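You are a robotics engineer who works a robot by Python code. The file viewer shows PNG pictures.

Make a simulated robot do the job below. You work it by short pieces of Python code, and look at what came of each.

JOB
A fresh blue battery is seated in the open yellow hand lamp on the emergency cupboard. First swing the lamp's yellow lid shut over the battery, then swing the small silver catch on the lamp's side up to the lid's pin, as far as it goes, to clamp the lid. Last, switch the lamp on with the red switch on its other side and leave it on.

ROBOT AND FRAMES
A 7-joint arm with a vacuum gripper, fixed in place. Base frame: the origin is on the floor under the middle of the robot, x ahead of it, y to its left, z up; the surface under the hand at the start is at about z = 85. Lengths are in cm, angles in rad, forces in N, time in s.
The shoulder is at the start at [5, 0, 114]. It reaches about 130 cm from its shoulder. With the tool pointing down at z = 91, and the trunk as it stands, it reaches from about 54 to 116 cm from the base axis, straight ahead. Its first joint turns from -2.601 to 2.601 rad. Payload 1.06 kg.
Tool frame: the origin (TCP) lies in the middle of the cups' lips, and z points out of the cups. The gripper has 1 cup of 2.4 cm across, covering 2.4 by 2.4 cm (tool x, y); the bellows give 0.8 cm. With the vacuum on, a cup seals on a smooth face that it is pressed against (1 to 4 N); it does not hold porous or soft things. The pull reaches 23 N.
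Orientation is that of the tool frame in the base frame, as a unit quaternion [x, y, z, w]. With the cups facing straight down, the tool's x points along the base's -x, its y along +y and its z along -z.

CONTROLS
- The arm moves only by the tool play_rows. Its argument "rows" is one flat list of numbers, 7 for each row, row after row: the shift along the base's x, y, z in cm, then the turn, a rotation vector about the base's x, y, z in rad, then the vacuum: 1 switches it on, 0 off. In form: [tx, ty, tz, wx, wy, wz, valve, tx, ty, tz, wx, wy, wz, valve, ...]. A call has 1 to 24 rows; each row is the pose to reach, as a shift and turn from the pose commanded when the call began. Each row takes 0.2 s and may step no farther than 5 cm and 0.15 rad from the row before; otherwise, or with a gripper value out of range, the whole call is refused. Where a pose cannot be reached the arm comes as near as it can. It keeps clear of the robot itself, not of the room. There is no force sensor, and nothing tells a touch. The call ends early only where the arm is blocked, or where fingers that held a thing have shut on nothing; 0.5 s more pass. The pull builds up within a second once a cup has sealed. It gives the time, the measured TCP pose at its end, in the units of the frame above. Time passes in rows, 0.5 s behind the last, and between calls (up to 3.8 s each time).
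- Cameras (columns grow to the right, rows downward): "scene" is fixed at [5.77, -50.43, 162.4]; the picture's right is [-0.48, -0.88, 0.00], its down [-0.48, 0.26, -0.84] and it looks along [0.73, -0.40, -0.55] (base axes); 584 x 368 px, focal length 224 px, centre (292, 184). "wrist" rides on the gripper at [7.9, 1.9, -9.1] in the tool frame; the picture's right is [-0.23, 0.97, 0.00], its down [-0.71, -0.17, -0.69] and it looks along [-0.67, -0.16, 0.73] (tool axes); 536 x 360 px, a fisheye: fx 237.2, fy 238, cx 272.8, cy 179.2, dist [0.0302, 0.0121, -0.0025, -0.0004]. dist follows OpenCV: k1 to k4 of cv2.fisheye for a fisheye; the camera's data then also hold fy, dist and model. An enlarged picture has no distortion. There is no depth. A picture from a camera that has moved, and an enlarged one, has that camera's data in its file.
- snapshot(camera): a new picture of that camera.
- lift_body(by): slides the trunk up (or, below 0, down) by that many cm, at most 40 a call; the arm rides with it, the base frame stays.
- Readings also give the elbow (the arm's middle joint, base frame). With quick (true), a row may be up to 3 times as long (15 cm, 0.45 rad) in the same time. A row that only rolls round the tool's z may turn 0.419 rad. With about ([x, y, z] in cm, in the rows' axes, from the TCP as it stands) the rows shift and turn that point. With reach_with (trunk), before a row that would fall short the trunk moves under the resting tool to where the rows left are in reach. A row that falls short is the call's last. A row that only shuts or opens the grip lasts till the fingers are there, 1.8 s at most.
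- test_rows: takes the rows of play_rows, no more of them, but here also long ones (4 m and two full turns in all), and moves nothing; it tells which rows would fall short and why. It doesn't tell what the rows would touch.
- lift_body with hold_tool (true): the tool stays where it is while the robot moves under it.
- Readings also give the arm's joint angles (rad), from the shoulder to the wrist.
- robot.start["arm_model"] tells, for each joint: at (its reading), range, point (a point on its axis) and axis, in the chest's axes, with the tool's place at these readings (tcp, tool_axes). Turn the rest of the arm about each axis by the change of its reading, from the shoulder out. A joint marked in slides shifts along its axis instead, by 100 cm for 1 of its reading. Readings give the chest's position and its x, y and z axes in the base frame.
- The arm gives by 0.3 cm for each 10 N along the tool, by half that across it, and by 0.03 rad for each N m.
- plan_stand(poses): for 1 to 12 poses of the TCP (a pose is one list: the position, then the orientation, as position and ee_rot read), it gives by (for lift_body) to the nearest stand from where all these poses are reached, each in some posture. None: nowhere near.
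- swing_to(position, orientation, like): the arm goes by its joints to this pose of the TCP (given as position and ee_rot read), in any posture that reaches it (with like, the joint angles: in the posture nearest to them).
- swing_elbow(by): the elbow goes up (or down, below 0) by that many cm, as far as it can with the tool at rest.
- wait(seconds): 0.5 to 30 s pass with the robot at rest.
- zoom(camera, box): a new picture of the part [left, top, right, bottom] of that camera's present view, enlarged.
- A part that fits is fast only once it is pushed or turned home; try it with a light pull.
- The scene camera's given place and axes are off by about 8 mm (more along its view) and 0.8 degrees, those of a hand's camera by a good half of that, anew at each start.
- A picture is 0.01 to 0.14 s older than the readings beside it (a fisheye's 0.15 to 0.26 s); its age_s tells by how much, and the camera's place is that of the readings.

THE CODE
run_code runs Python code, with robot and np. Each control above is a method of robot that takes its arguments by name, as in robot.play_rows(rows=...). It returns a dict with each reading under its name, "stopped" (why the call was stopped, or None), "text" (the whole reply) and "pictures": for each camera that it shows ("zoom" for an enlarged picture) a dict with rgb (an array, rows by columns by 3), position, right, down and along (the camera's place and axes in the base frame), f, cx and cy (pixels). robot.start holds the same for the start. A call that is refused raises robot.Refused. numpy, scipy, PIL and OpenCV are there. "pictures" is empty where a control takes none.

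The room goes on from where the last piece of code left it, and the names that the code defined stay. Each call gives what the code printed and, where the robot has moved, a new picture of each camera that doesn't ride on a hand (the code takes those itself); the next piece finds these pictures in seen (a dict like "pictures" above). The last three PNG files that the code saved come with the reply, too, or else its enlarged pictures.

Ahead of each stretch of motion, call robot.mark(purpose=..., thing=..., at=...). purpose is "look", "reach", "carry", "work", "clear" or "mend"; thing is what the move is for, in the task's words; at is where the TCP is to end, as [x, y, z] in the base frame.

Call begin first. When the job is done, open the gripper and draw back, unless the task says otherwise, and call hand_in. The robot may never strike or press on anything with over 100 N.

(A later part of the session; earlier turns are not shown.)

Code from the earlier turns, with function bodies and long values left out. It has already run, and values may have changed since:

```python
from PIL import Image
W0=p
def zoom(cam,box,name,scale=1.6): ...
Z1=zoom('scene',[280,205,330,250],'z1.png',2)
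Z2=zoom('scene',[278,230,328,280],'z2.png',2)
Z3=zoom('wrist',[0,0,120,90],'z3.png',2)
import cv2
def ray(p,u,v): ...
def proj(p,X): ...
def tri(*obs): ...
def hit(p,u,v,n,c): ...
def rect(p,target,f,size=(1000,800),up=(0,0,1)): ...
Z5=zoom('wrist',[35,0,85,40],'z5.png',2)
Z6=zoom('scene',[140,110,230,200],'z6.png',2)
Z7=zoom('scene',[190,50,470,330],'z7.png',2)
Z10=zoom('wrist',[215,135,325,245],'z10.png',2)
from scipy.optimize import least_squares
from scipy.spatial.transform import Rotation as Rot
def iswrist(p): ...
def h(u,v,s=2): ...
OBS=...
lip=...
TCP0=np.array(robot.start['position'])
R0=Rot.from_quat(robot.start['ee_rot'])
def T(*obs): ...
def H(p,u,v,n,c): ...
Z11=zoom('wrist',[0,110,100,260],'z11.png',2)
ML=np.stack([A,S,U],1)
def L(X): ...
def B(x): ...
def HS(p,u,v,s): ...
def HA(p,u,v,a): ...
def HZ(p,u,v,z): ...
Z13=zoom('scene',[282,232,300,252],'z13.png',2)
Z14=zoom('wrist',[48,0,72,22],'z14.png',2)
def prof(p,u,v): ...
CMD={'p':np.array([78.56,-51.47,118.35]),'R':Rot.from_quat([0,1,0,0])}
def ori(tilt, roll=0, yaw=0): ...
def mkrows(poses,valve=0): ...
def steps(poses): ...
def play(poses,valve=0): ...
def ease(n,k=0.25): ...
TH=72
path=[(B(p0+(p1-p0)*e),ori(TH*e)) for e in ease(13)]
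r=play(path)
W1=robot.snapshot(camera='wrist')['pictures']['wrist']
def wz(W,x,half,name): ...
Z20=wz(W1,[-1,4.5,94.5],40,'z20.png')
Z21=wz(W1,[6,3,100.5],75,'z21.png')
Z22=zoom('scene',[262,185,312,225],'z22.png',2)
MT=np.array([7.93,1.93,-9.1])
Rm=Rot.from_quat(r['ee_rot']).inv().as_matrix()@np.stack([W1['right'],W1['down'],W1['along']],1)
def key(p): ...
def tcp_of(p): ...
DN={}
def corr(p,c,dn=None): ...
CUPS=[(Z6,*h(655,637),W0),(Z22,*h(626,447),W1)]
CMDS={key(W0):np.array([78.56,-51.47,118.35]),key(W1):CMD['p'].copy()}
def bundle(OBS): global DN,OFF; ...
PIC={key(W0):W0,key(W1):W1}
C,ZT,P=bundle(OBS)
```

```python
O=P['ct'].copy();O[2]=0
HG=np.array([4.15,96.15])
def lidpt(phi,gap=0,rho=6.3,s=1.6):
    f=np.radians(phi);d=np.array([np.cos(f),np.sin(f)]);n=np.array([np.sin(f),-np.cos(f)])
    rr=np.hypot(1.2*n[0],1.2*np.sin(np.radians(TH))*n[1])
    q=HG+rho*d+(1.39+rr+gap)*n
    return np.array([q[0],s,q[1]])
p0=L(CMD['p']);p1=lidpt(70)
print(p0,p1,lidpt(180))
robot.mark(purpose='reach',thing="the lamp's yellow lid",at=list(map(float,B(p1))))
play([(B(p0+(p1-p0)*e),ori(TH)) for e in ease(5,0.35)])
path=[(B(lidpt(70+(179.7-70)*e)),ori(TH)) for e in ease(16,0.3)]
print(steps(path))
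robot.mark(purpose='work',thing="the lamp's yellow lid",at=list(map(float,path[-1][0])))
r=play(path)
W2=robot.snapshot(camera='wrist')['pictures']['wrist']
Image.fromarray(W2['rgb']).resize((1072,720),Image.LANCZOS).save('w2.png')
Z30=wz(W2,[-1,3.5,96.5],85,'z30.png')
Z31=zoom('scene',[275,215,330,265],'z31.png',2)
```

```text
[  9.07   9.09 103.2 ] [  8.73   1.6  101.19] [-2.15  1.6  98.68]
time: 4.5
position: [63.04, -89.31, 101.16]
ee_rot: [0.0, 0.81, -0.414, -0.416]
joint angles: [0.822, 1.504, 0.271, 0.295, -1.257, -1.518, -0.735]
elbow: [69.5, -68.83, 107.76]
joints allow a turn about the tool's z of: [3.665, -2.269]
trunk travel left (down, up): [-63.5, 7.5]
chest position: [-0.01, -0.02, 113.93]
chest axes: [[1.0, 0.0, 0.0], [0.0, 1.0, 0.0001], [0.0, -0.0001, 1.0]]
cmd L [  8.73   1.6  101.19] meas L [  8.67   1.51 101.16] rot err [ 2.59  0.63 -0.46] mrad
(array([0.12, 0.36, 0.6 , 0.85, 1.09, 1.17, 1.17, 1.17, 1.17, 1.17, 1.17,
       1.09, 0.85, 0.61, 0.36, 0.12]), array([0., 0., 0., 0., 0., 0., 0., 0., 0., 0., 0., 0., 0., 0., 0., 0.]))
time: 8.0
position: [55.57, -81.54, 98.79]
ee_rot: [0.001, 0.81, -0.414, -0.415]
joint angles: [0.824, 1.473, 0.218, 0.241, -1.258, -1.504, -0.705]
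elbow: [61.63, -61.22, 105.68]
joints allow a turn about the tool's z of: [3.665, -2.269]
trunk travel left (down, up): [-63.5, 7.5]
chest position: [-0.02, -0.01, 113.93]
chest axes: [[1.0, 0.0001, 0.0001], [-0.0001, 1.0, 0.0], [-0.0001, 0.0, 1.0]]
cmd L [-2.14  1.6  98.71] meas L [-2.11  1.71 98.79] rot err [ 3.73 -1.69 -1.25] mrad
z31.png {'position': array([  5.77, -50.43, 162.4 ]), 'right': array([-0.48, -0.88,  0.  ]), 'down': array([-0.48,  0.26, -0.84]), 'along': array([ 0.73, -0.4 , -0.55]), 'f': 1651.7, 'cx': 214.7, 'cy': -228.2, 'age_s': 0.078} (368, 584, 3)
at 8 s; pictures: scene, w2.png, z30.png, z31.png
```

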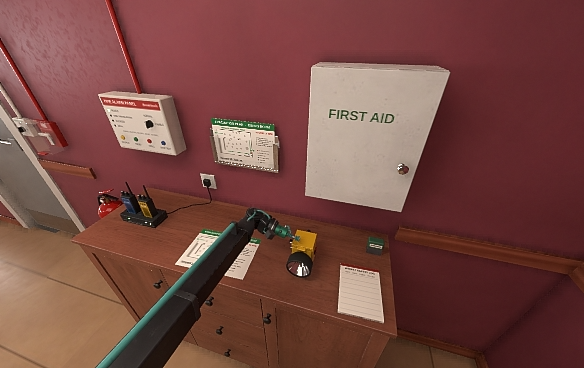

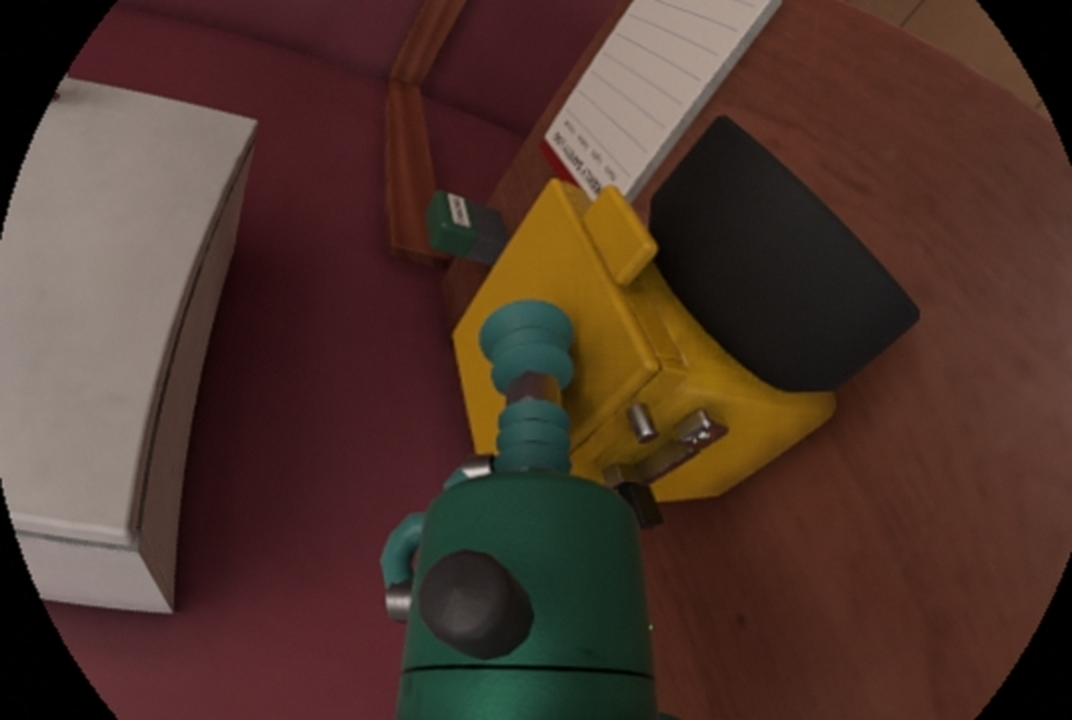

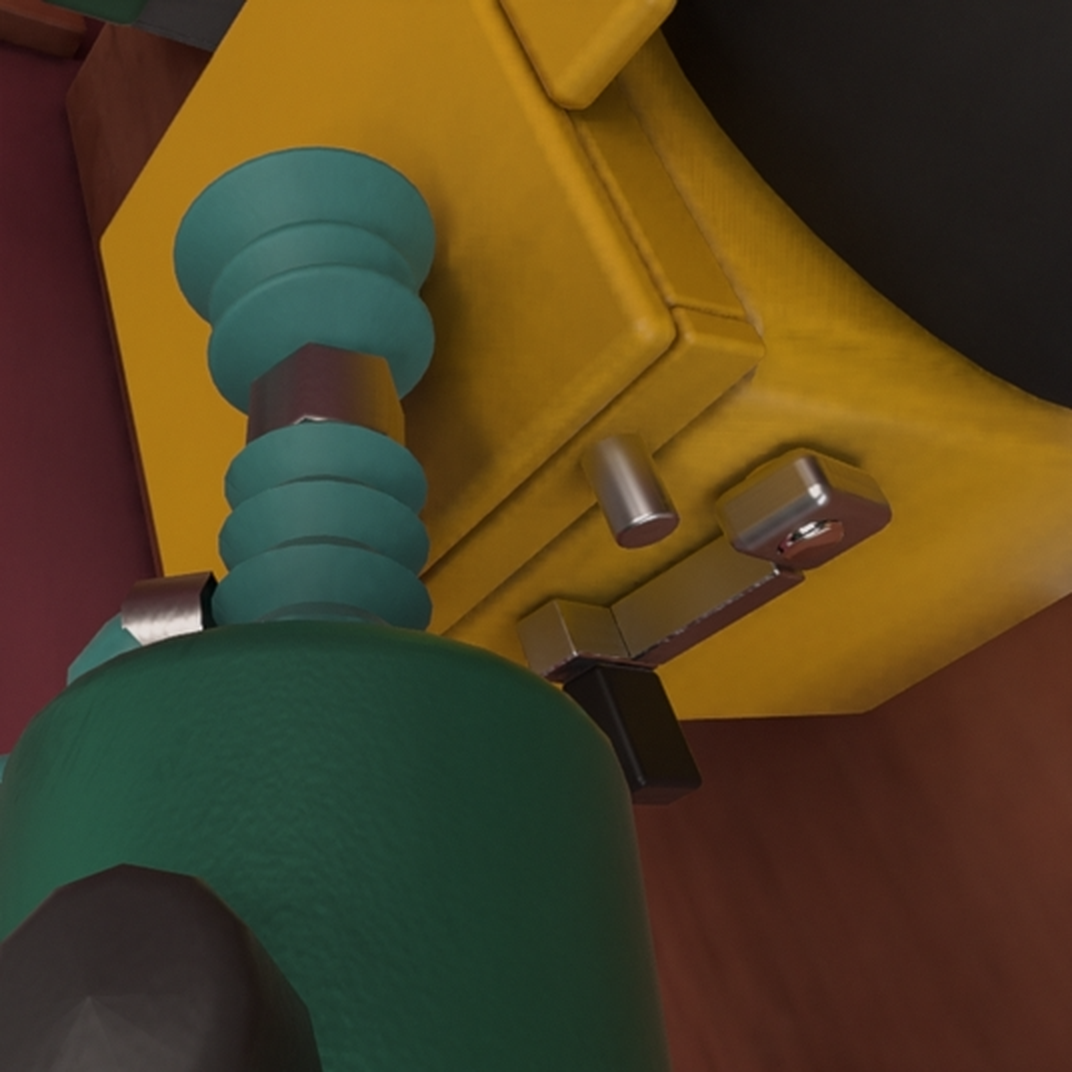

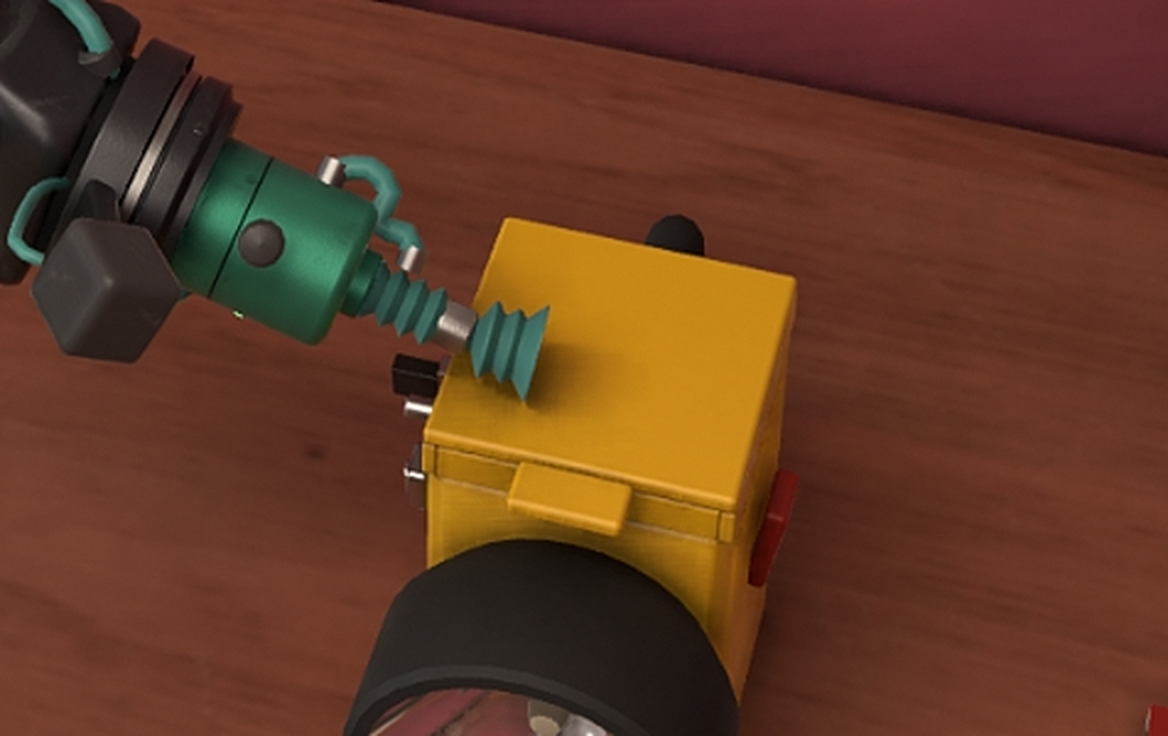

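```python
for n in ['thTF','thTB','thBF','xpiv','pknot']: print(n,proj(corr(Z30,C),P[n])*2+.5,proj(corr(Z31,C),P[n])*2+.5)
# shift of the lamp between Z2 and Z31
dx=Z31['cx']-Z2['cx'];dy=Z31['cy']-Z2['cy'];print(dx,dy)
Z32=zoom('scene',[278,230,328,280],'z32.png',2)
d=np.abs(Z32['rgb'].astype(int)-Z2['rgb'].astype(int)).astype(np.uint8)
Image.fromarray(np.clip(d*3.0,0,255).astype(np.uint8)).resize((1168,736)).save('d.png')
Z33=wz(W2,[-1.2,4.8,95.2],42,'z33.png')
X,e=T((Z31,406,408),(Z30,647,529));print('pin',L(X),e)
X,e=T((Z31,424,434),(Z30,668,335));print('lid top FL',L(X),e)
X,e=T((Z31,795,278),(Z30,101,240));print('lid top BR',L(X),e)
```

```text
thTF [627.27 788.09] [393.39 369.46]
thTB [589.68 810.13] [397.84 353.43]
thBF [687.57 793.79] [394.44 391.96]
xpiv [799.17 546.3 ] [411.67 470.03]
pknot [ 971.36 1151.02] [317.42 451.66]
3.6999999999999886 110.40000000000003
z32.png {'position': array([  5.77, -50.43, 162.4 ]), 'right': array([-0.48, -0.88,  0.  ]), 'down': array([-0.48,  0.26, -0.84]), 'along': array([ 0.73, -0.4 , -0.55]), 'f': 1651.7, 'cx': 211.0, 'cy': -338.6, 'age_s': 0.078} (368, 584, 3)
pin [-2.73  4.94 96.87] [0.03 0.03]
lid top FL [-4.15  4.08 97.59] [0.1 0.1]
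lid top BR [ 3.9  -4.01 97.64] [0.1 0.1]
at 8 s; pictures: z32.png, d.png, z33.png
```

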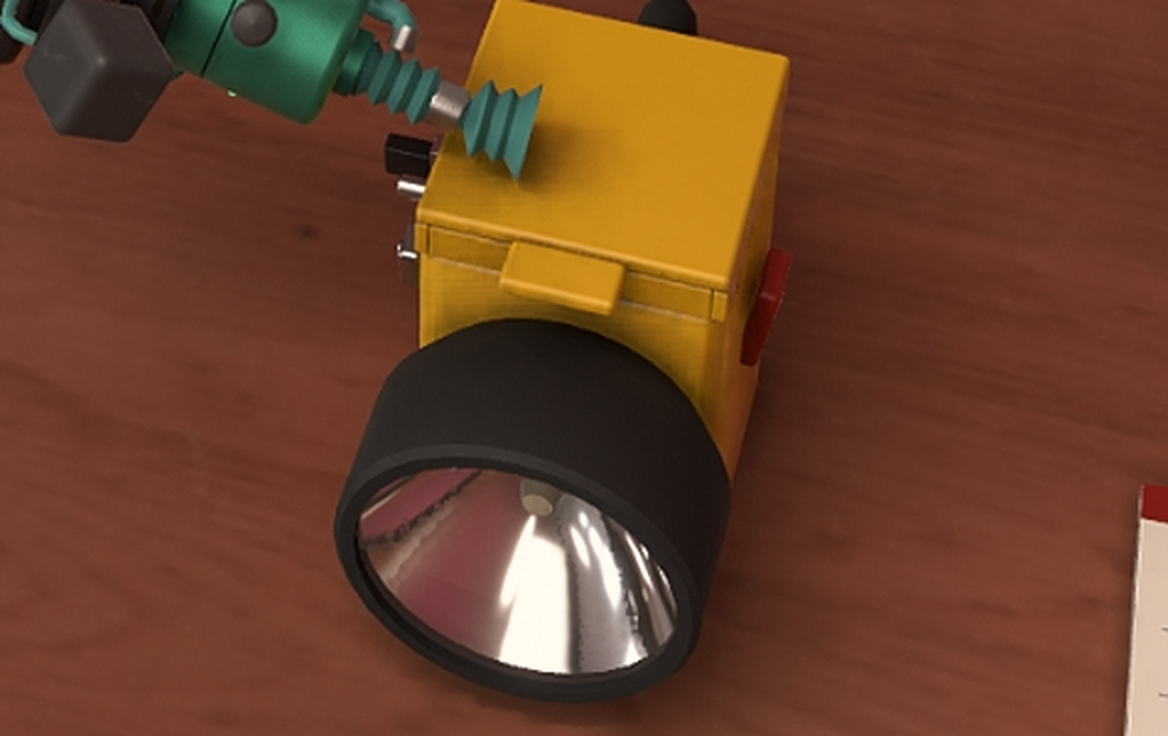

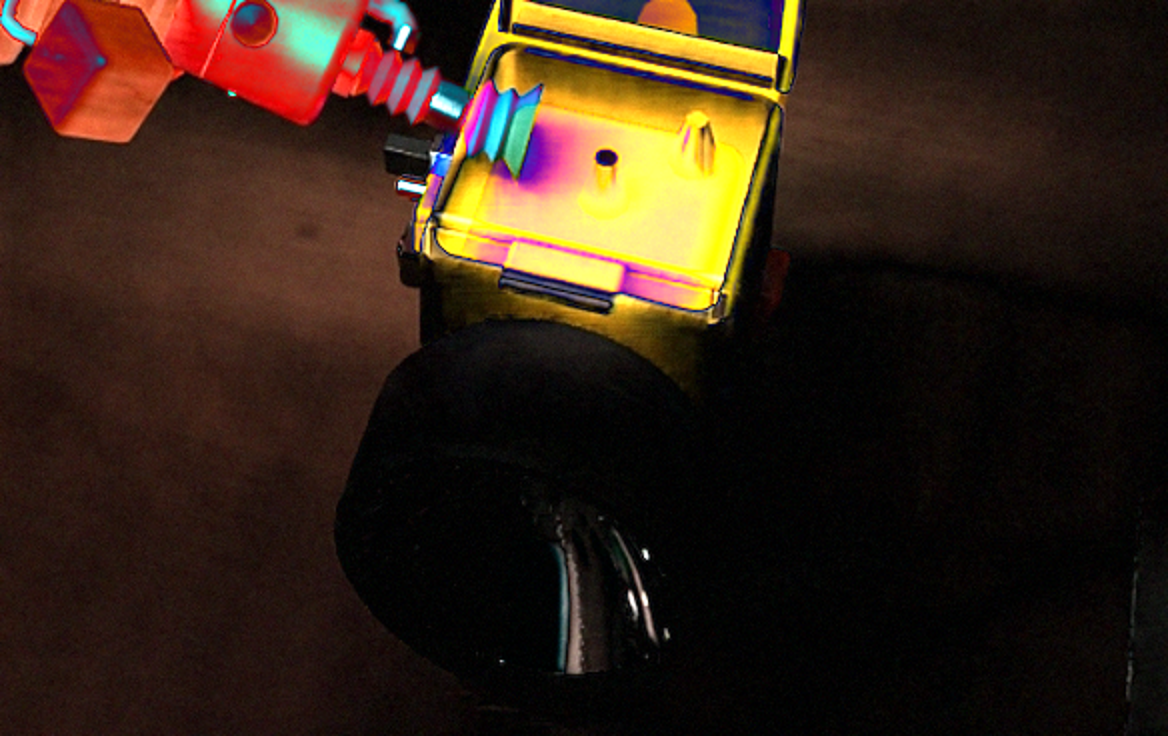

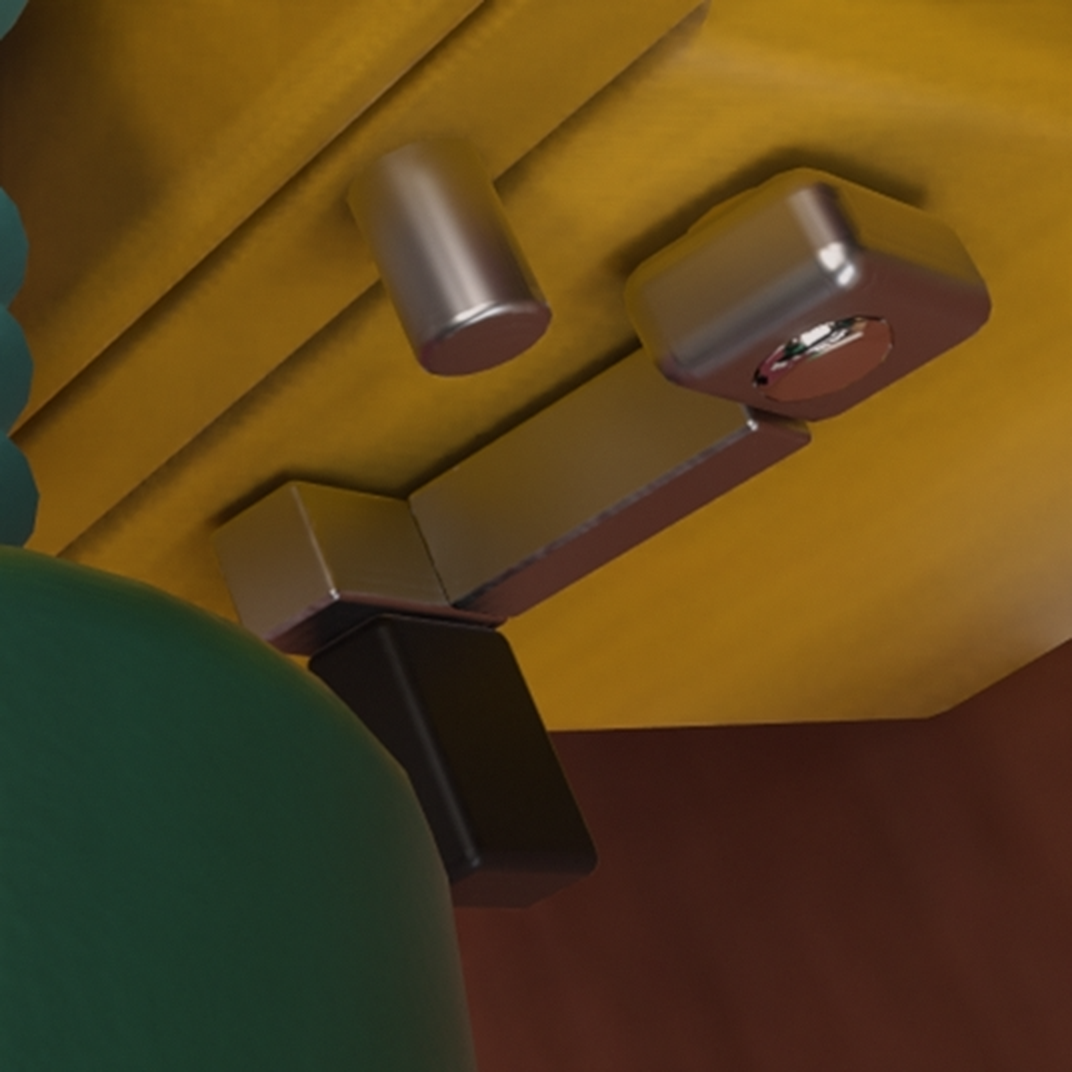

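```python
PIC[key(W2)]=W2;CMDS[key(W2)]=CMD['p'].copy()
OBS['xpiv'].append((Z33,*h(829,364)))
OBS['thTF'].append((Z33,*h(475,868)))
OBS['thBF'].append((Z33,*h(600,867)))
OBS['thBB'].append((Z33,*h(527,909)))
OBS['pknot'].append((W2,*h(741,620)))
OBS['xpin2']=[(Z31,*h(406,408)),(Z33,*h(485,342))]
C,ZT,P=bundle(OBS)
Z32r=None
for n,uv in dict(armT0=(752,425),armT1=(452,605),armB0=(810,438),armB1=(503,622),hookTF=(336,598),hookTB=(266,641)).items(): print(n,HS(Z33,*uv,4.7))
for n,a_,b_ in [('armT0',(752,425),(458,587)),('armT1',(452,605),(236,779)),('armB0',(810,438),(469,627)),('hookTF',(336,598),(218,705)),('hookTB',(266,641),(158,758))]:
    X,e=T((Z33,*a_),(Z20,*b_));print(n,L(X),e)
```

```text
cost 39.582618483928975 257
[-0.1   0.29 -0.96] [ 0.03  0.31 -0.42] [ 0.22  0.35 -0.06] [ 0.22 -0.14 -0.31] 84.89399670281283 off [ 0.02  0.01 -0.02] [array([-0.04, -0.11,  0.05]), array([-0.09,  0.13,  0.03]), array([ 0.1 , -0.05, -0.04])]
pA [ 4.   50.94 84.89] [0.15 0.09 0.12] [0.08 0.08]
pB [ 5.66 21.3  84.9 ] [0.09 0.09 0.11] [0. 0.]
pC [-16.82  49.81  84.88] [0.12 0.1  0.12] [0.01 0.01]
pd1 [-4.04 44.84 84.89] [0.12 0.08 0.12] [0.01 0.01]
pd2 [-3.54 38.1  84.89] [0.11 0.08 0.12] [0.02 0.02]
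pd3 [-10.3   33.2   84.89] [0.1  0.07 0.11] [0.03 0.03]
pd4 [-11.95  28.54  84.9 ] [0.09 0.07 0.11] [0.02 0.02]
pknot [ 5.24 10.02 84.89] [0.07 0.08 0.1 ] [0.08 0.01 0.04 0.05]
xpin [  6.24   4.97 102.4 ] [0.06 0.09 0.07] [0.04 0.04 0.02]
ct [-0.05 -0.01 96.68] [0.07 0.08 0.09] [0.01 0.02 0.01]
kt [ 1.94 -2.02 96.68] [0.07 0.09 0.09] [0.02 0.01 0.02]
xpiv [-2.55  4.84 94.32] [0.05 0.08 0.09] [0.01 0.   0.01]
thTF [ 0.05  6.13 95.01] [0.05 0.07 0.08] [0.02 0.03 0.03 0.01]
thTB [ 0.54  6.14 95.12] [0.06 0.08 0.09] [0.   0.   0.01]
thBF [ 0.27  6.12 93.86] [0.05 0.07 0.08] [0.03 0.03 0.01 0.03]
thBB [ 0.78  6.1  93.92] [0.05 0.08 0.08] [0.01 0.02 0.02]
lidlow [ 4.05  4.01 96.22] [0.06 0.09 0.09] [0.01 0.03 0.03]
lidup [  6.1    4.09 104.06] [0.06 0.09 0.07] [0.02 0.05 0.03]
lidupout [  7.56   4.08 103.6 ] [0.06 0.09 0.07] [0.01 0.02 0.01]
lidlowout [ 5.47  4.08 95.89] [0.09 0.17 0.18] [0.01 0.01]
lidupR [  6.22  -4.11 103.98] [0.07 0.1  0.08] [0.08 0.08]
box [ 10.84   2.9  110.21] [0.11 0.17 0.11] [0.2 0.2]
boxw [ 26.37   2.54 109.83] [0.14 0.48 0.14] [0.04 0.04]
xpin2 [-2.65  4.94 96.81] [0.06 0.11 0.12] [0.03 0.03]
armT0 [-1.76  4.7  93.9 ]
armT1 [ 0.18  4.7  94.25]
armB0 [-1.67  4.7  93.33]
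armB1 [ 0.38  4.7  93.66]
hookTF [ 0.1   4.7  95.18]
hookTB [ 0.58  4.7  95.27]
armT0 [-1.85  4.76 94.05] [0. 0.]
armT1 [ 0.18  4.69 94.27] [0.01 0.01]
armB0 [-1.77  4.77 93.5 ] [0. 0.]
hookTF [-0.06  4.77 95.36] [0.01 0.01]
hookTB [ 0.5   4.72 95.38] [0.03 0.03]
at 8 s; pictures: none, as the robot has not moved
```

```python
for s in [4.85,4.9,4.95,5.0]: print(s,HS(Z33,485,342,s))
print('rim outer edge (open)',[HS(Z20,*uv,4.0) for uv in [(530,205),(400,335),(200,560),(20,765)]])
print('rim inner edge (open)',[HS(Z20,*uv,3.65) for uv in [(400,305),(200,532),(0,758)]])
print('lid low edge',[HS(Z33,*uv,4.08) for uv in [(62,553),(380,282),(497,180),(700,10)]])
Z34=wz(W2,[-4,3.5,96.2],25,'z34.png')
V=rect(corr(Z30,C),B([-1,4,95.5]),1500,(1100,900));Image.fromarray(V['rgb']).save('v.png')
Z35=zoom('scene',[288,242,316,258],'z35.png',2)
```

```text
4.85 [-2.51  4.85 96.64]
4.9 [-2.58  4.9  96.73]
4.95 [-2.66  4.95 96.83]
5.0 [-2.73  5.   96.93]
rim outer edge (open) [array([-3.59,  4.  , 95.98]), array([-2.58,  4.  , 96.1 ]), array([-0.74,  4.  , 96.08]), array([ 1.23,  4.  , 96.04])]
rim inner edge (open) [array([-2.79,  3.65, 95.97]), array([-0.93,  3.65, 95.96]), array([ 1.27,  3.65, 95.95])]
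lid low edge [array([ 0.83,  4.08, 96.22]), array([-1.8 ,  4.08, 96.23]), array([-2.64,  4.08, 96.25]), array([-3.92,  4.08, 96.23])]
z35.png {'position': array([  5.77, -50.43, 162.4 ]), 'right': array([-0.48, -0.88,  0.  ]), 'down': array([-0.48,  0.26, -0.84]), 'along': array([ 0.73, -0.4 , -0.55]), 'f': 3590.6, 'cx': 132.0, 'cy': -872.0, 'age_s': 0.078} (368, 584, 3)
at 8 s; pictures: z34.png, v.png, z35.png
```

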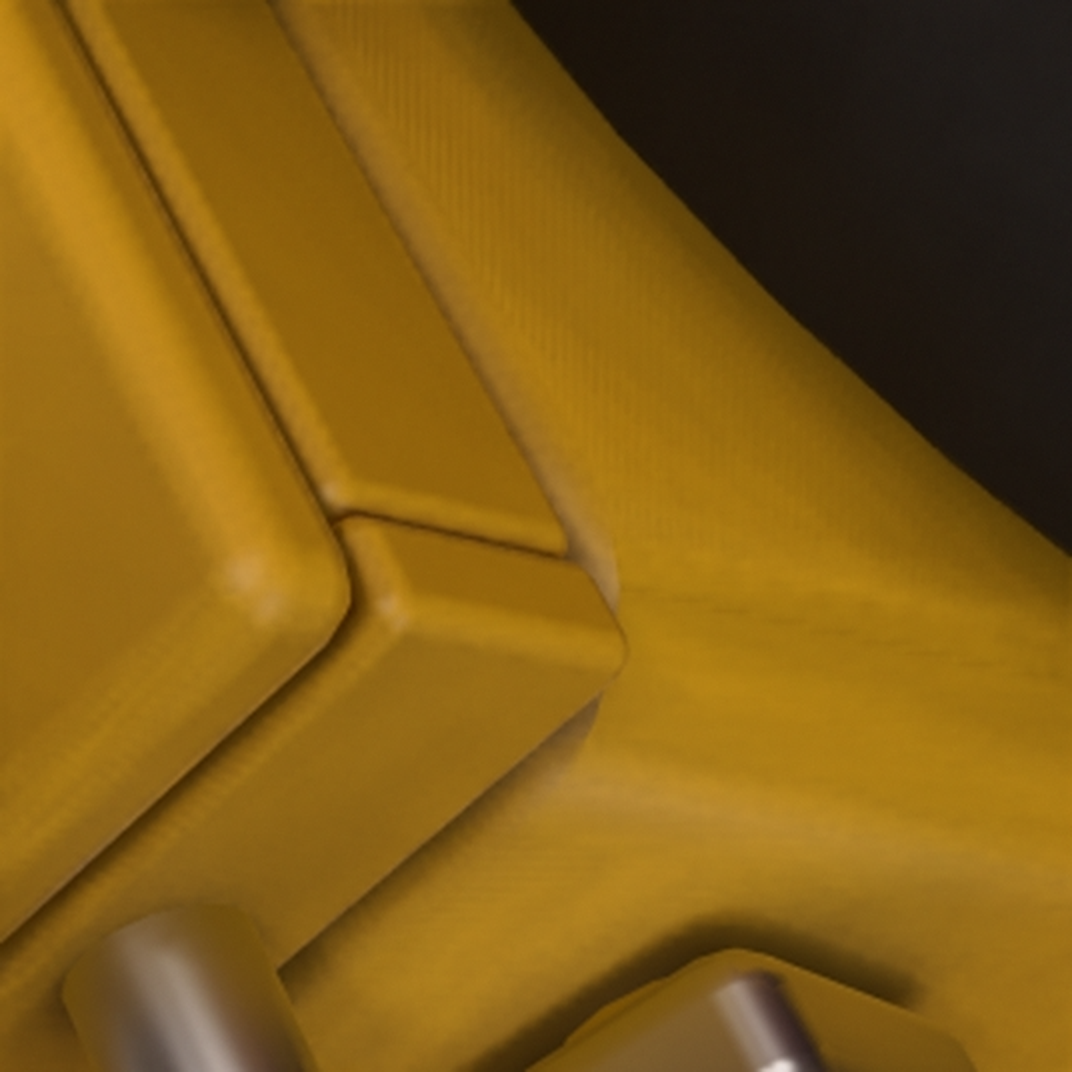

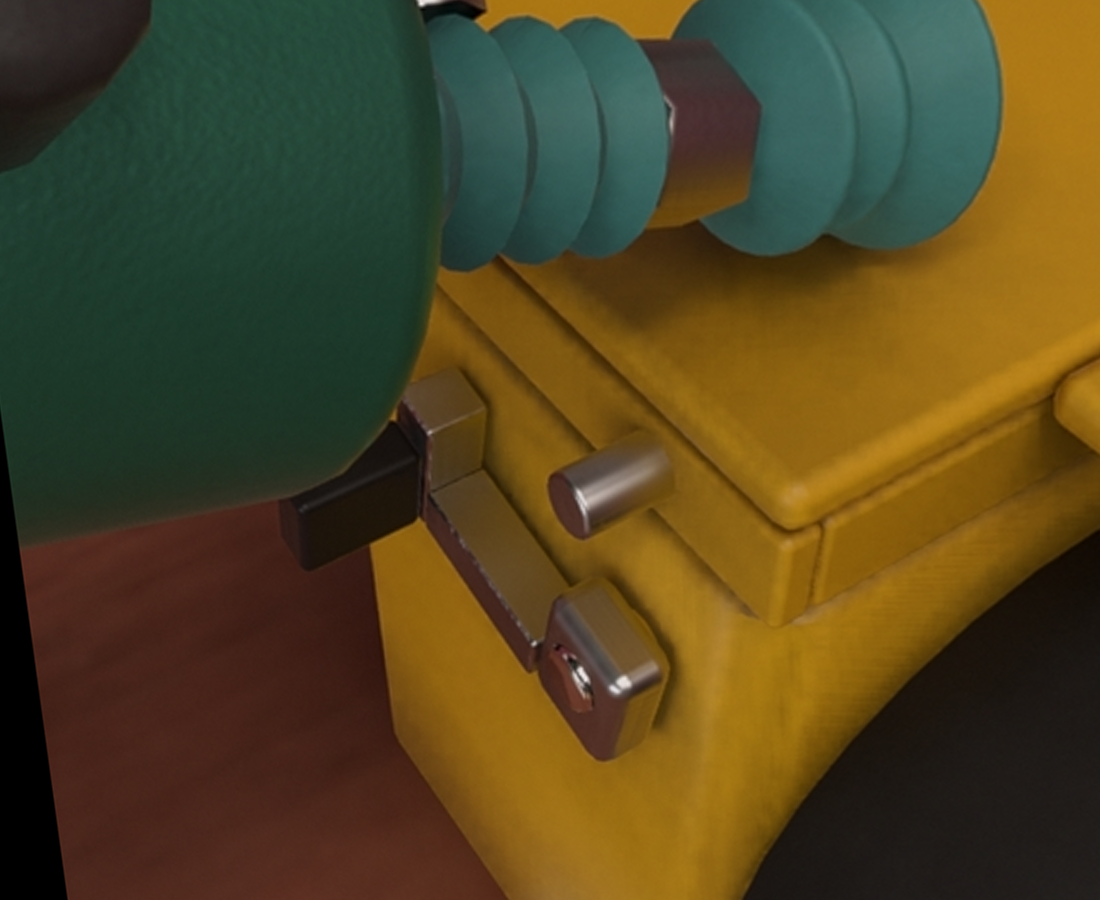

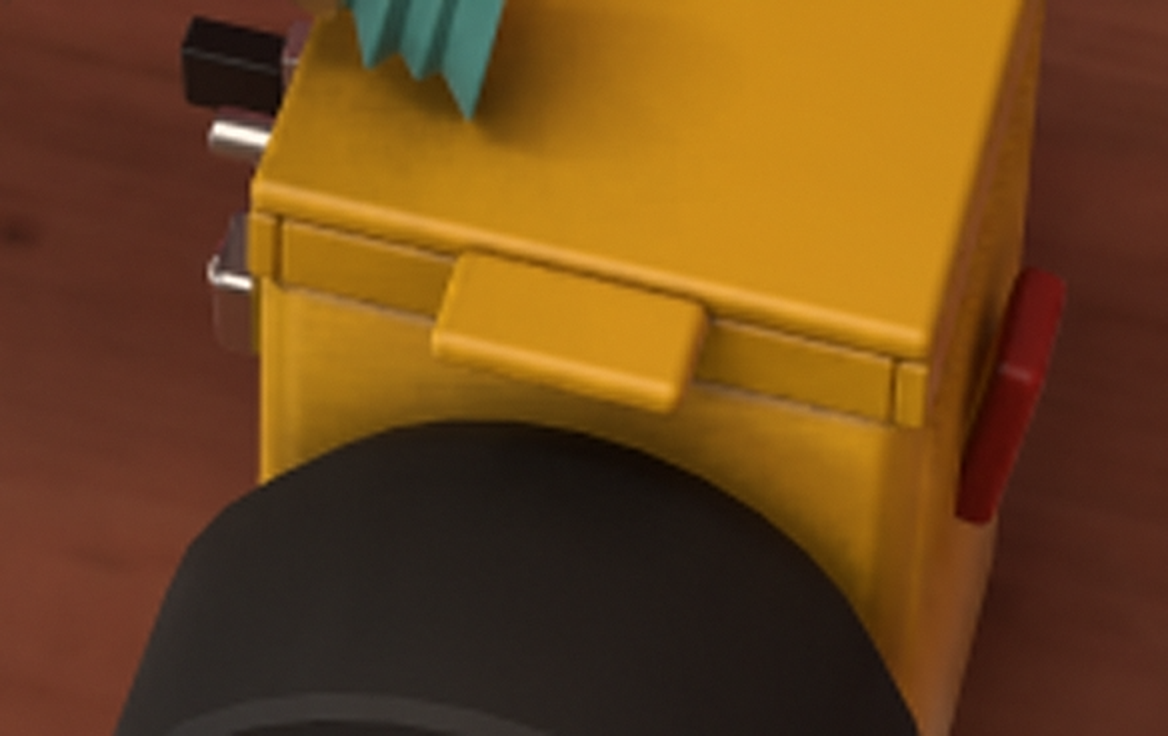

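```python
from scipy.interpolate import CubicSpline
def spl(pts,es):
    pts=np.array(pts,float);d=np.r_[0,np.cumsum(np.linalg.norm(np.diff(pts[:,:3],axis=0),axis=1))]
    return CubicSpline(d/d[-1],pts,bc_type='natural')(es)
PV=np.array([-2.55,94.25])
def catpt(al,r_,t_,s):
    f=np.radians(al);q=PV+r_*np.array([np.cos(f),np.sin(f)])+t_*np.array([-np.sin(f),np.cos(f)]);return np.array([q[0],s,q[1]])
def boxpts(a0,a1,s0,s1,z0,z1,st=0.25):
    g=np.meshgrid(*[np.linspace(x,y,max(2,int((y-x)/st)+1)) for x,y in [(a0,a1),(s0,s1),(z0,z1)]]);return np.stack([x.ravel() for x in g],1)
def catchpts(al): 
    return np.array([catpt(al,q[0],q[2],q[1]) for q in np.vstack([boxpts(2.67,3.2,4.1,6.15,-0.9,0.3),boxpts(0,3.2,4.1,4.8,-0.9,0.7)])])
BODY=np.vstack([boxpts(-4.1,4.1,-4.1,4.1,85,97.65,0.4),boxpts(-2.85,-2.3,4,5,96.5,97.05)])
def clear(p,R,pts):
    ax=-R.apply([0,0,1])@ML;d=pts-p;hh=d@ax;rr=np.linalg.norm(d-np.outer(hh,ax),axis=1);best=99
    for h0,h1,r_ in [(0,1.7,1.2),(1.7,5,0.85),(5,9.3,2.0),(9.3,24,4.8)]:
        dh=np.maximum(h0-hh,hh-h1);dr=rr-r_
        best=min(best,np.min(np.where((dh<0)&(dr<0),np.maximum(dh,dr),np.hypot(np.maximum(dh,0),np.maximum(dr,0)))))
    return round(float(best),2)
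pe=np.array([0.8,4.9,91.7])
pts=[L(CMD['p']),[-1.7,4.3,99.3],[-0.8,6.9,98.0],[0.2,7.8,94.8],[0.7,6.9,92.2],pe]
CP=catchpts(11)
for q in spl(pts,np.linspace(0,1,21)): print(q,clear(q,ori(TH),BODY),clear(q,ori(TH),CP))
path=[(B(q),ori(TH)) for q in spl(pts,ease(11,0.25))]
print(steps(path)); print(robot.test_rows(rows=mkrows(path))['text'])
for n in ['thTF','thTB','thBF','thBB']:
    d=L(P[n])[[0,2]]-PV;f=np.radians(11);print(n,d@[np.cos(f),np.sin(f)],d@[-np.sin(f),np.cos(f)])
```

```text
[-2.14  1.6  98.71] -0.05 2.99
[-2.05  2.28 98.95] 0.22 2.99
[-1.95  2.97 99.15] 0.37 2.96
[-1.84  3.65 99.28] 0.51 2.96
[-1.69  4.34 99.3 ] 0.79 2.95
[-1.51  5.02 99.18] 1.18 2.86
[-1.31  5.68 98.93] 1.39 2.8
[-1.08  6.28 98.57] 1.73 2.58
[-0.86  6.79 98.12] 2.06 2.27
[-0.63  7.2  97.59] 2.31 2.04
[-0.41  7.49 97.  ] 2.5 1.89
[-0.2   7.68 96.35] 2.71 1.82
[-0.01  7.78 95.65] 2.89 1.7
[ 0.18  7.8  94.91] 3.12 1.49
[ 0.34  7.75 94.14] 3.28 1.24
[ 0.49  7.61 93.39] 3.15 1.09
[ 0.61  7.35 92.74] 2.89 0.84
[ 0.69  6.94 92.23] 2.48 0.7
[ 0.75  6.37 91.93] 1.9 0.78
[ 0.78  5.66 91.78] 1.2 0.72
[ 0.8  4.9 91.7] 0.44 0.58
(array([0.32, 0.96, 1.53, 1.75, 1.73, 1.7 , 1.84, 1.8 , 1.4 , 0.98, 0.34]), array([0., 0., 0., 0., 0., 0., 0., 0., 0., 0., 0.]))
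every row is in reach
thTF 2.6979717295029286 0.25045926498443616
thTB 3.2016467385521845 0.26345772065197504
thBF 2.690919683614869 -0.9169629297316362
thBB 3.201860017698851 -0.9546747416934713
at 8 s; pictures: scene
```

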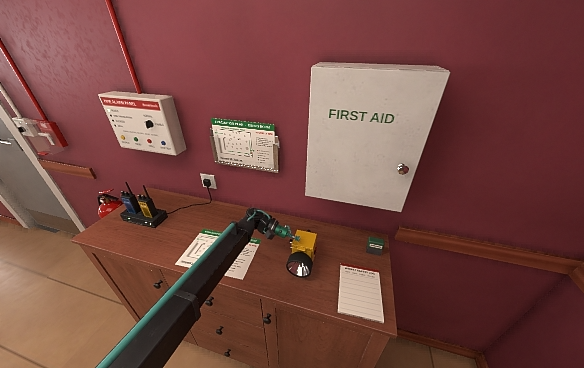

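```python
robot.mark(purpose='reach',thing="the small silver catch",at=list(map(float,path[-1][0])))
r=play(path)
W3=robot.snapshot(camera='wrist')['pictures']['wrist']
Image.fromarray(W3['rgb']).resize((1072,720),Image.LANCZOS).save('w3.png')
Z40=wz(W3,[-1,4.8,94.5],85,'z40.png')
Z41=zoom('scene',[275,220,330,270],'z41.png',2)
```

```text
time: 10.5
position: [59.94, -81.31, 91.7]
ee_rot: [0.0, 0.81, -0.414, -0.416]
joint angles: [0.789, 1.403, 0.237, 0.26, -1.258, -1.518, -0.628]
elbow: [66.05, -61.41, 99.44]
joints allow a turn about the tool's z of: [3.491, -2.269]
trunk travel left (down, up): [-63.5, 7.5]
chest position: [-0.01, -0.02, 113.93]
chest axes: [[1.0, 0.0, 0.0], [0.0, 1.0, 0.0001], [0.0, -0.0001, 1.0]]
cmd L [ 0.8  4.9 91.7] meas L [ 0.82  4.96 91.7 ] rot err [ 2.59  0.63 -0.46] mrad
z41.png {'position': array([  5.77, -50.43, 162.4 ]), 'right': array([-0.48, -0.88,  0.  ]), 'down': array([-0.48,  0.26, -0.84]), 'along': array([ 0.73, -0.4 , -0.55]), 'f': 1651.7, 'cx': 214.7, 'cy': -265.0, 'age_s': 0.05} (368, 584, 3)
at 11 s; pictures: scene, w3.png, z40.png, z41.png
```

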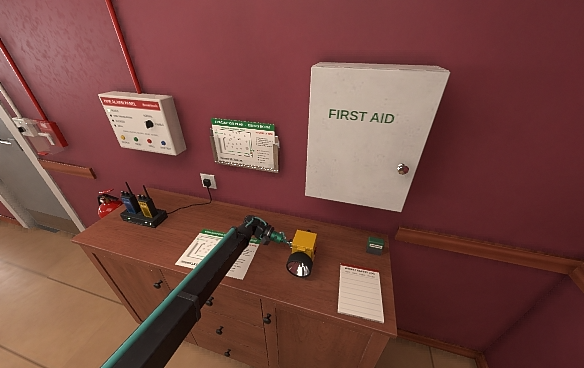

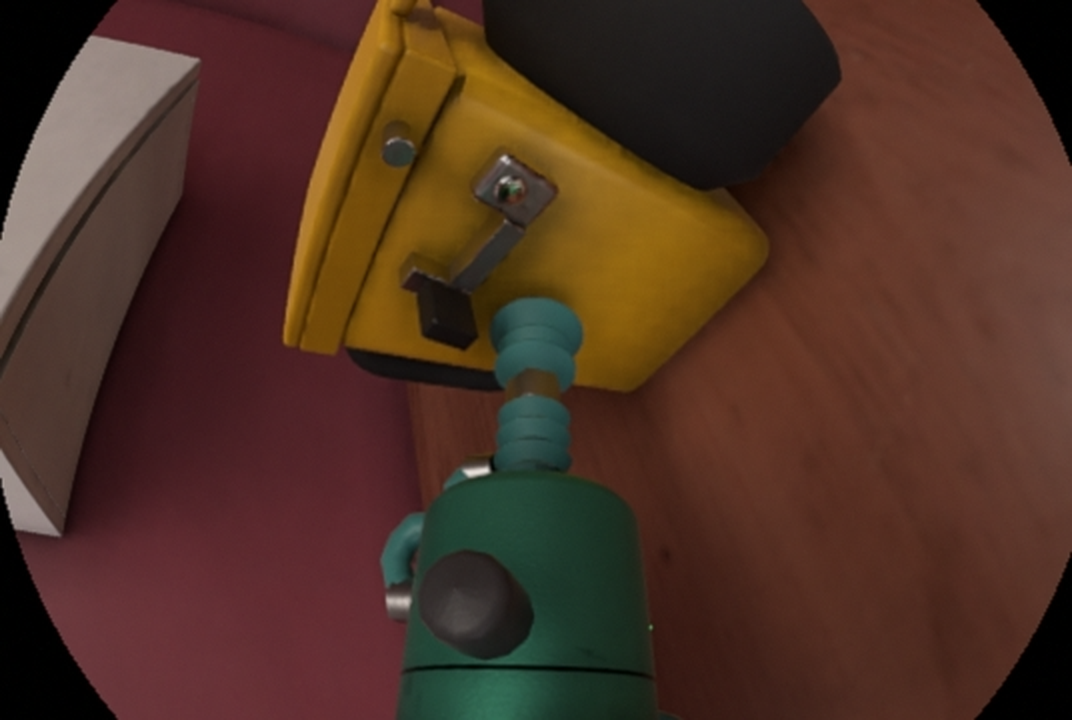

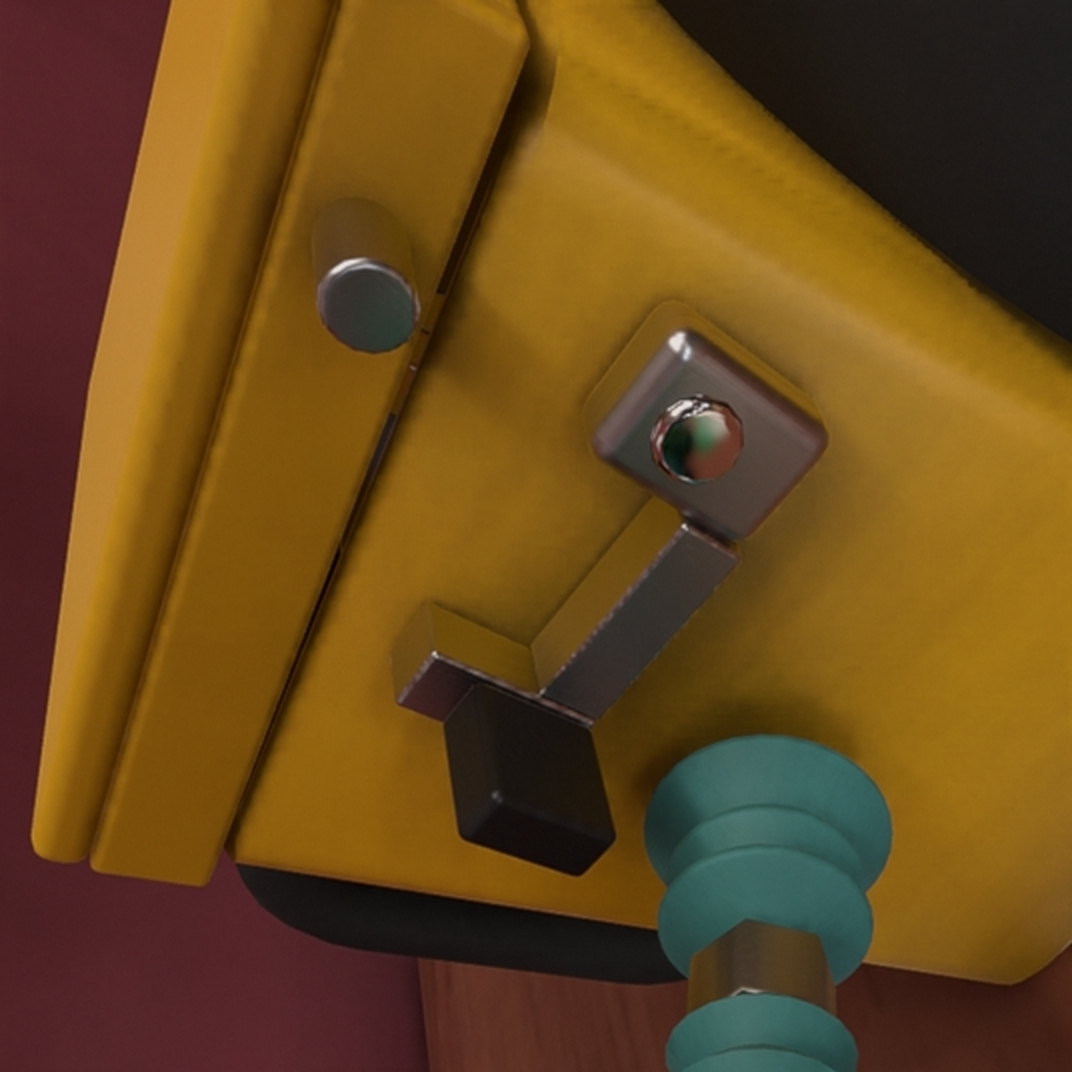

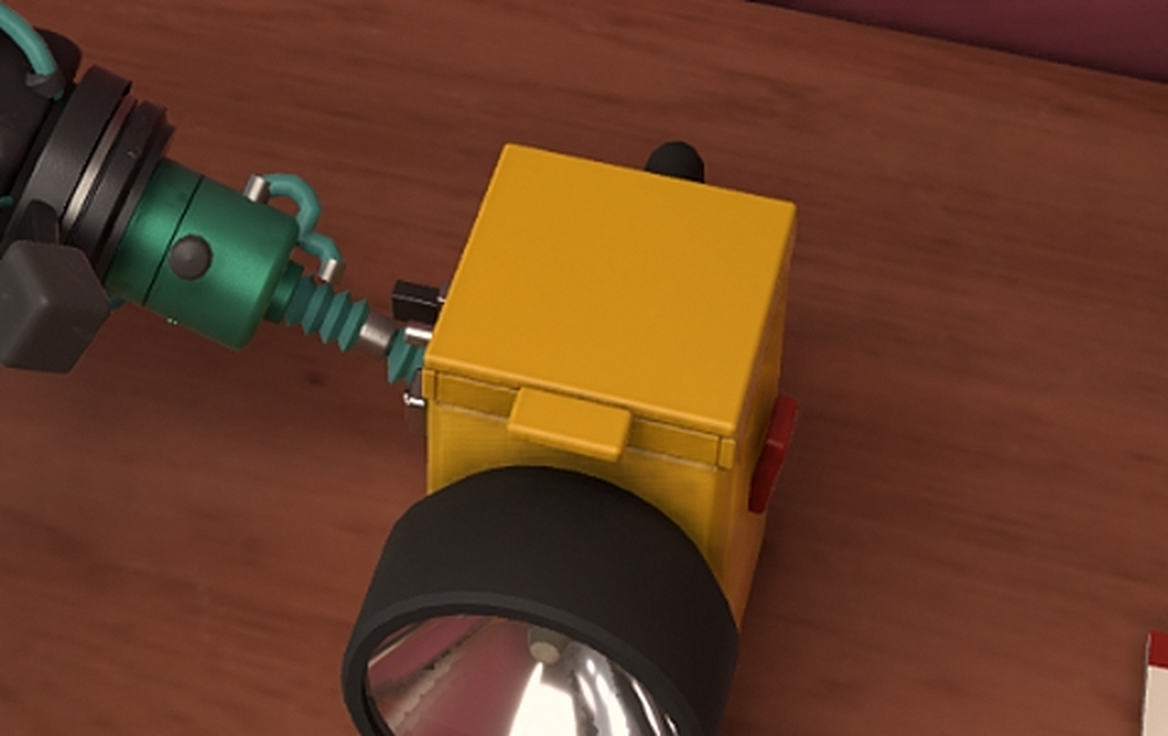

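```python
PIC[key(W3)]=W3;CMDS[key(W3)]=CMD['p'].copy()
OBS['xpiv'].append((Z40,*h(702,445)))
OBS['thTF'].append((Z40,*h(496,795)))
OBS['thTB'].append((Z40,*h(460,838)))
OBS['thBF'].append((Z40,*h(617,836)))
OBS['thBB'].append((Z40,*h(580,878)))
OBS['pknot'].append((W3,*h(665,554)))
OBS['xpin2']=[(Z31,*h(406,408)),(Z33,*h(485,342))]
OBS['armT0']=[(Z33,*h(752,425)),(Z20,*h(458,587)),(Z40,*h(686,527))]
OBS['armB0']=[(Z33,*h(810,438)),(Z20,*h(469,627)),(Z40,*h(739,559))]
OBS['hookTF']=[(Z33,*h(336,598)),(Z20,*h(218,705)),(Z40,*h(436,654))]
OBS['hookTB']=[(Z33,*h(266,641)),(Z20,*h(158,758)),(Z40,*h(398,703))]
OBS['armT1']=[(Z33,*h(452,605)),(Z40,*h(541,694))]
C,ZT,P=bundle(OBS)
X,e=T((Z33,485,342),(Z40,368,306));print('pin',L(X),e)
print([HS(Z40,*uv,L(X)[1]) for uv in [(368,306),(320,290),(416,324),(380,261),(355,350)]])
def ortho(p,s,name,a0=-6,a1=5,z0=90,z1=100,k=100,flip=True):
    aa,zz=np.meshgrid(np.arange(a1,a0,-1/k) if flip else np.arange(a0,a1,1/k),np.arange(z1,z0,-1/k))
    X=B(np.stack([aa,np.full_like(aa,s),zz],-1));m=proj(corr(p,C),X).astype(np.float32)
    img=cv2.remap(p['rgb'],m[...,0],m[...,1],cv2.INTER_CUBIC)
    img=np.clip(255*(img/255.)**0.7,0,255).astype(np.uint8)
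    for a in range(int(a0)+1,int(a1)):
        for z in range(int(z0)+1,int(z1)):
            x=int((a1-a)*k) if flip else int((a-a0)*k)
            cv2.circle(img,(x,int((z1-z)*k)),2,(255,255,255),-1)
            if z==int(z0)+1: cv2.putText(img,str(a),(x+4,int((z1-z)*k)+20),0,0.5,(255,255,255))
            if a==int(a1)-1: cv2.putText(img,str(z),(x-30,int((z1-z)*k)),0,0.5,(255,255,255))
    Image.fromarray(img).save(name);return img
_=ortho(Z40,4.78,'o.png')
```

```text
cost 47.16706319186383 326
[-0.1   0.3  -1.06] [ 0.04  0.34 -0.44] [ 0.23  0.35 -0.07] [ 0.22 -0.18 -0.33] 84.8653786052656 off [ 0.02  0.02 -0.02] [array([-0.04, -0.1 ,  0.05]), array([-0.08,  0.11,  0.02]), array([ 0.1 , -0.08, -0.02]), array([-0.01,  0.03, -0.01])]
pA [ 4.02 50.94 84.86] [0.13 0.09 0.11] [0.08 0.08]
pB [ 5.67 21.27 84.88] [0.07 0.09 0.1 ] [0. 0.]
pC [-16.82  49.81  84.85] [0.11 0.09 0.1 ] [0.01 0.01]
pd1 [-4.03 44.83 84.87] [0.11 0.08 0.1 ] [0.01 0.01]
pd2 [-3.53 38.09 84.86] [0.09 0.07 0.1 ] [0.02 0.02]
pd3 [-10.3   33.18  84.86] [0.08 0.07 0.1 ] [0.03 0.03]
pd4 [-11.95  28.52  84.87] [0.08 0.07 0.1 ] [0.02 0.02]
pknot [ 5.26  9.96 84.87] [0.06 0.08 0.09] [0.09 0.02 0.03 0.04 0.05]
xpin [  6.26   4.92 102.39] [0.05 0.09 0.07] [0.04 0.04 0.02]
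ct [-0.04 -0.06 96.67] [0.06 0.08 0.07] [0.01 0.02 0.01]
kt [ 1.95 -2.08 96.67] [0.06 0.08 0.07] [0.02 0.02 0.02]
xpiv [-2.54  4.8  94.3 ] [0.05 0.07 0.07] [0.01 0.   0.01 0.  ]
thTF [ 0.06  6.08 94.99] [0.04 0.07 0.06] [0.02 0.03 0.03 0.01 0.02]
thTB [ 0.56  6.09 95.08] [0.04 0.07 0.06] [0.01 0.01 0.01 0.02]
thBF [ 0.27  6.07 93.86] [0.04 0.07 0.06] [0.03 0.04 0.01 0.02 0.04]
thBB [ 0.78  6.07 93.93] [0.04 0.07 0.06] [0.02 0.02 0.01 0.01]
lidlow [ 4.06  3.96 96.2 ] [0.05 0.08 0.08] [0.01 0.03 0.03]
lidup [  6.12   4.04 104.06] [0.05 0.08 0.06] [0.02 0.05 0.03]
lidupout [  7.57   4.03 103.59] [0.05 0.09 0.06] [0.01 0.02 0.01]
lidlowout [ 5.48  4.04 95.88] [0.08 0.16 0.17] [0.01 0.01]
lidupR [  6.23  -4.17 103.99] [0.07 0.09 0.06] [0.08 0.08]
box [ 10.86   2.86 110.23] [0.11 0.17 0.11] [0.19 0.19]
boxw [ 26.37   2.53 109.86] [0.14 0.48 0.13] [0.03 0.03]
xpin2 [-2.64  4.9  96.8 ] [0.05 0.1  0.11] [0.04 0.04]
armT0 [-1.84  4.71 94.03] [0.05 0.07 0.07] [0.01 0.   0.01]
armB0 [-1.76  4.73 93.49] [0.05 0.07 0.07] [0.01 0.01 0.01]
hookTF [-0.05  4.73 95.36] [0.04 0.07 0.06] [0.01 0.01 0.01]
hookTB [ 0.51  4.71 95.43] [0.04 0.07 0.06] [0.05 0.02 0.04]
armT1 [ 0.08  4.71 94.39] [0.05 0.09 0.07] [0. 0.]
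pin [-2.55  4.84 96.71] [0. 0.]
[array([-2.56,  4.84, 96.71]), array([-2.53,  4.84, 96.98]), array([-2.57,  4.84, 96.41]), array([-2.85,  4.84, 96.73]), array([-2.26,  4.84, 96.69])]
at 11 s; pictures: o.png
```

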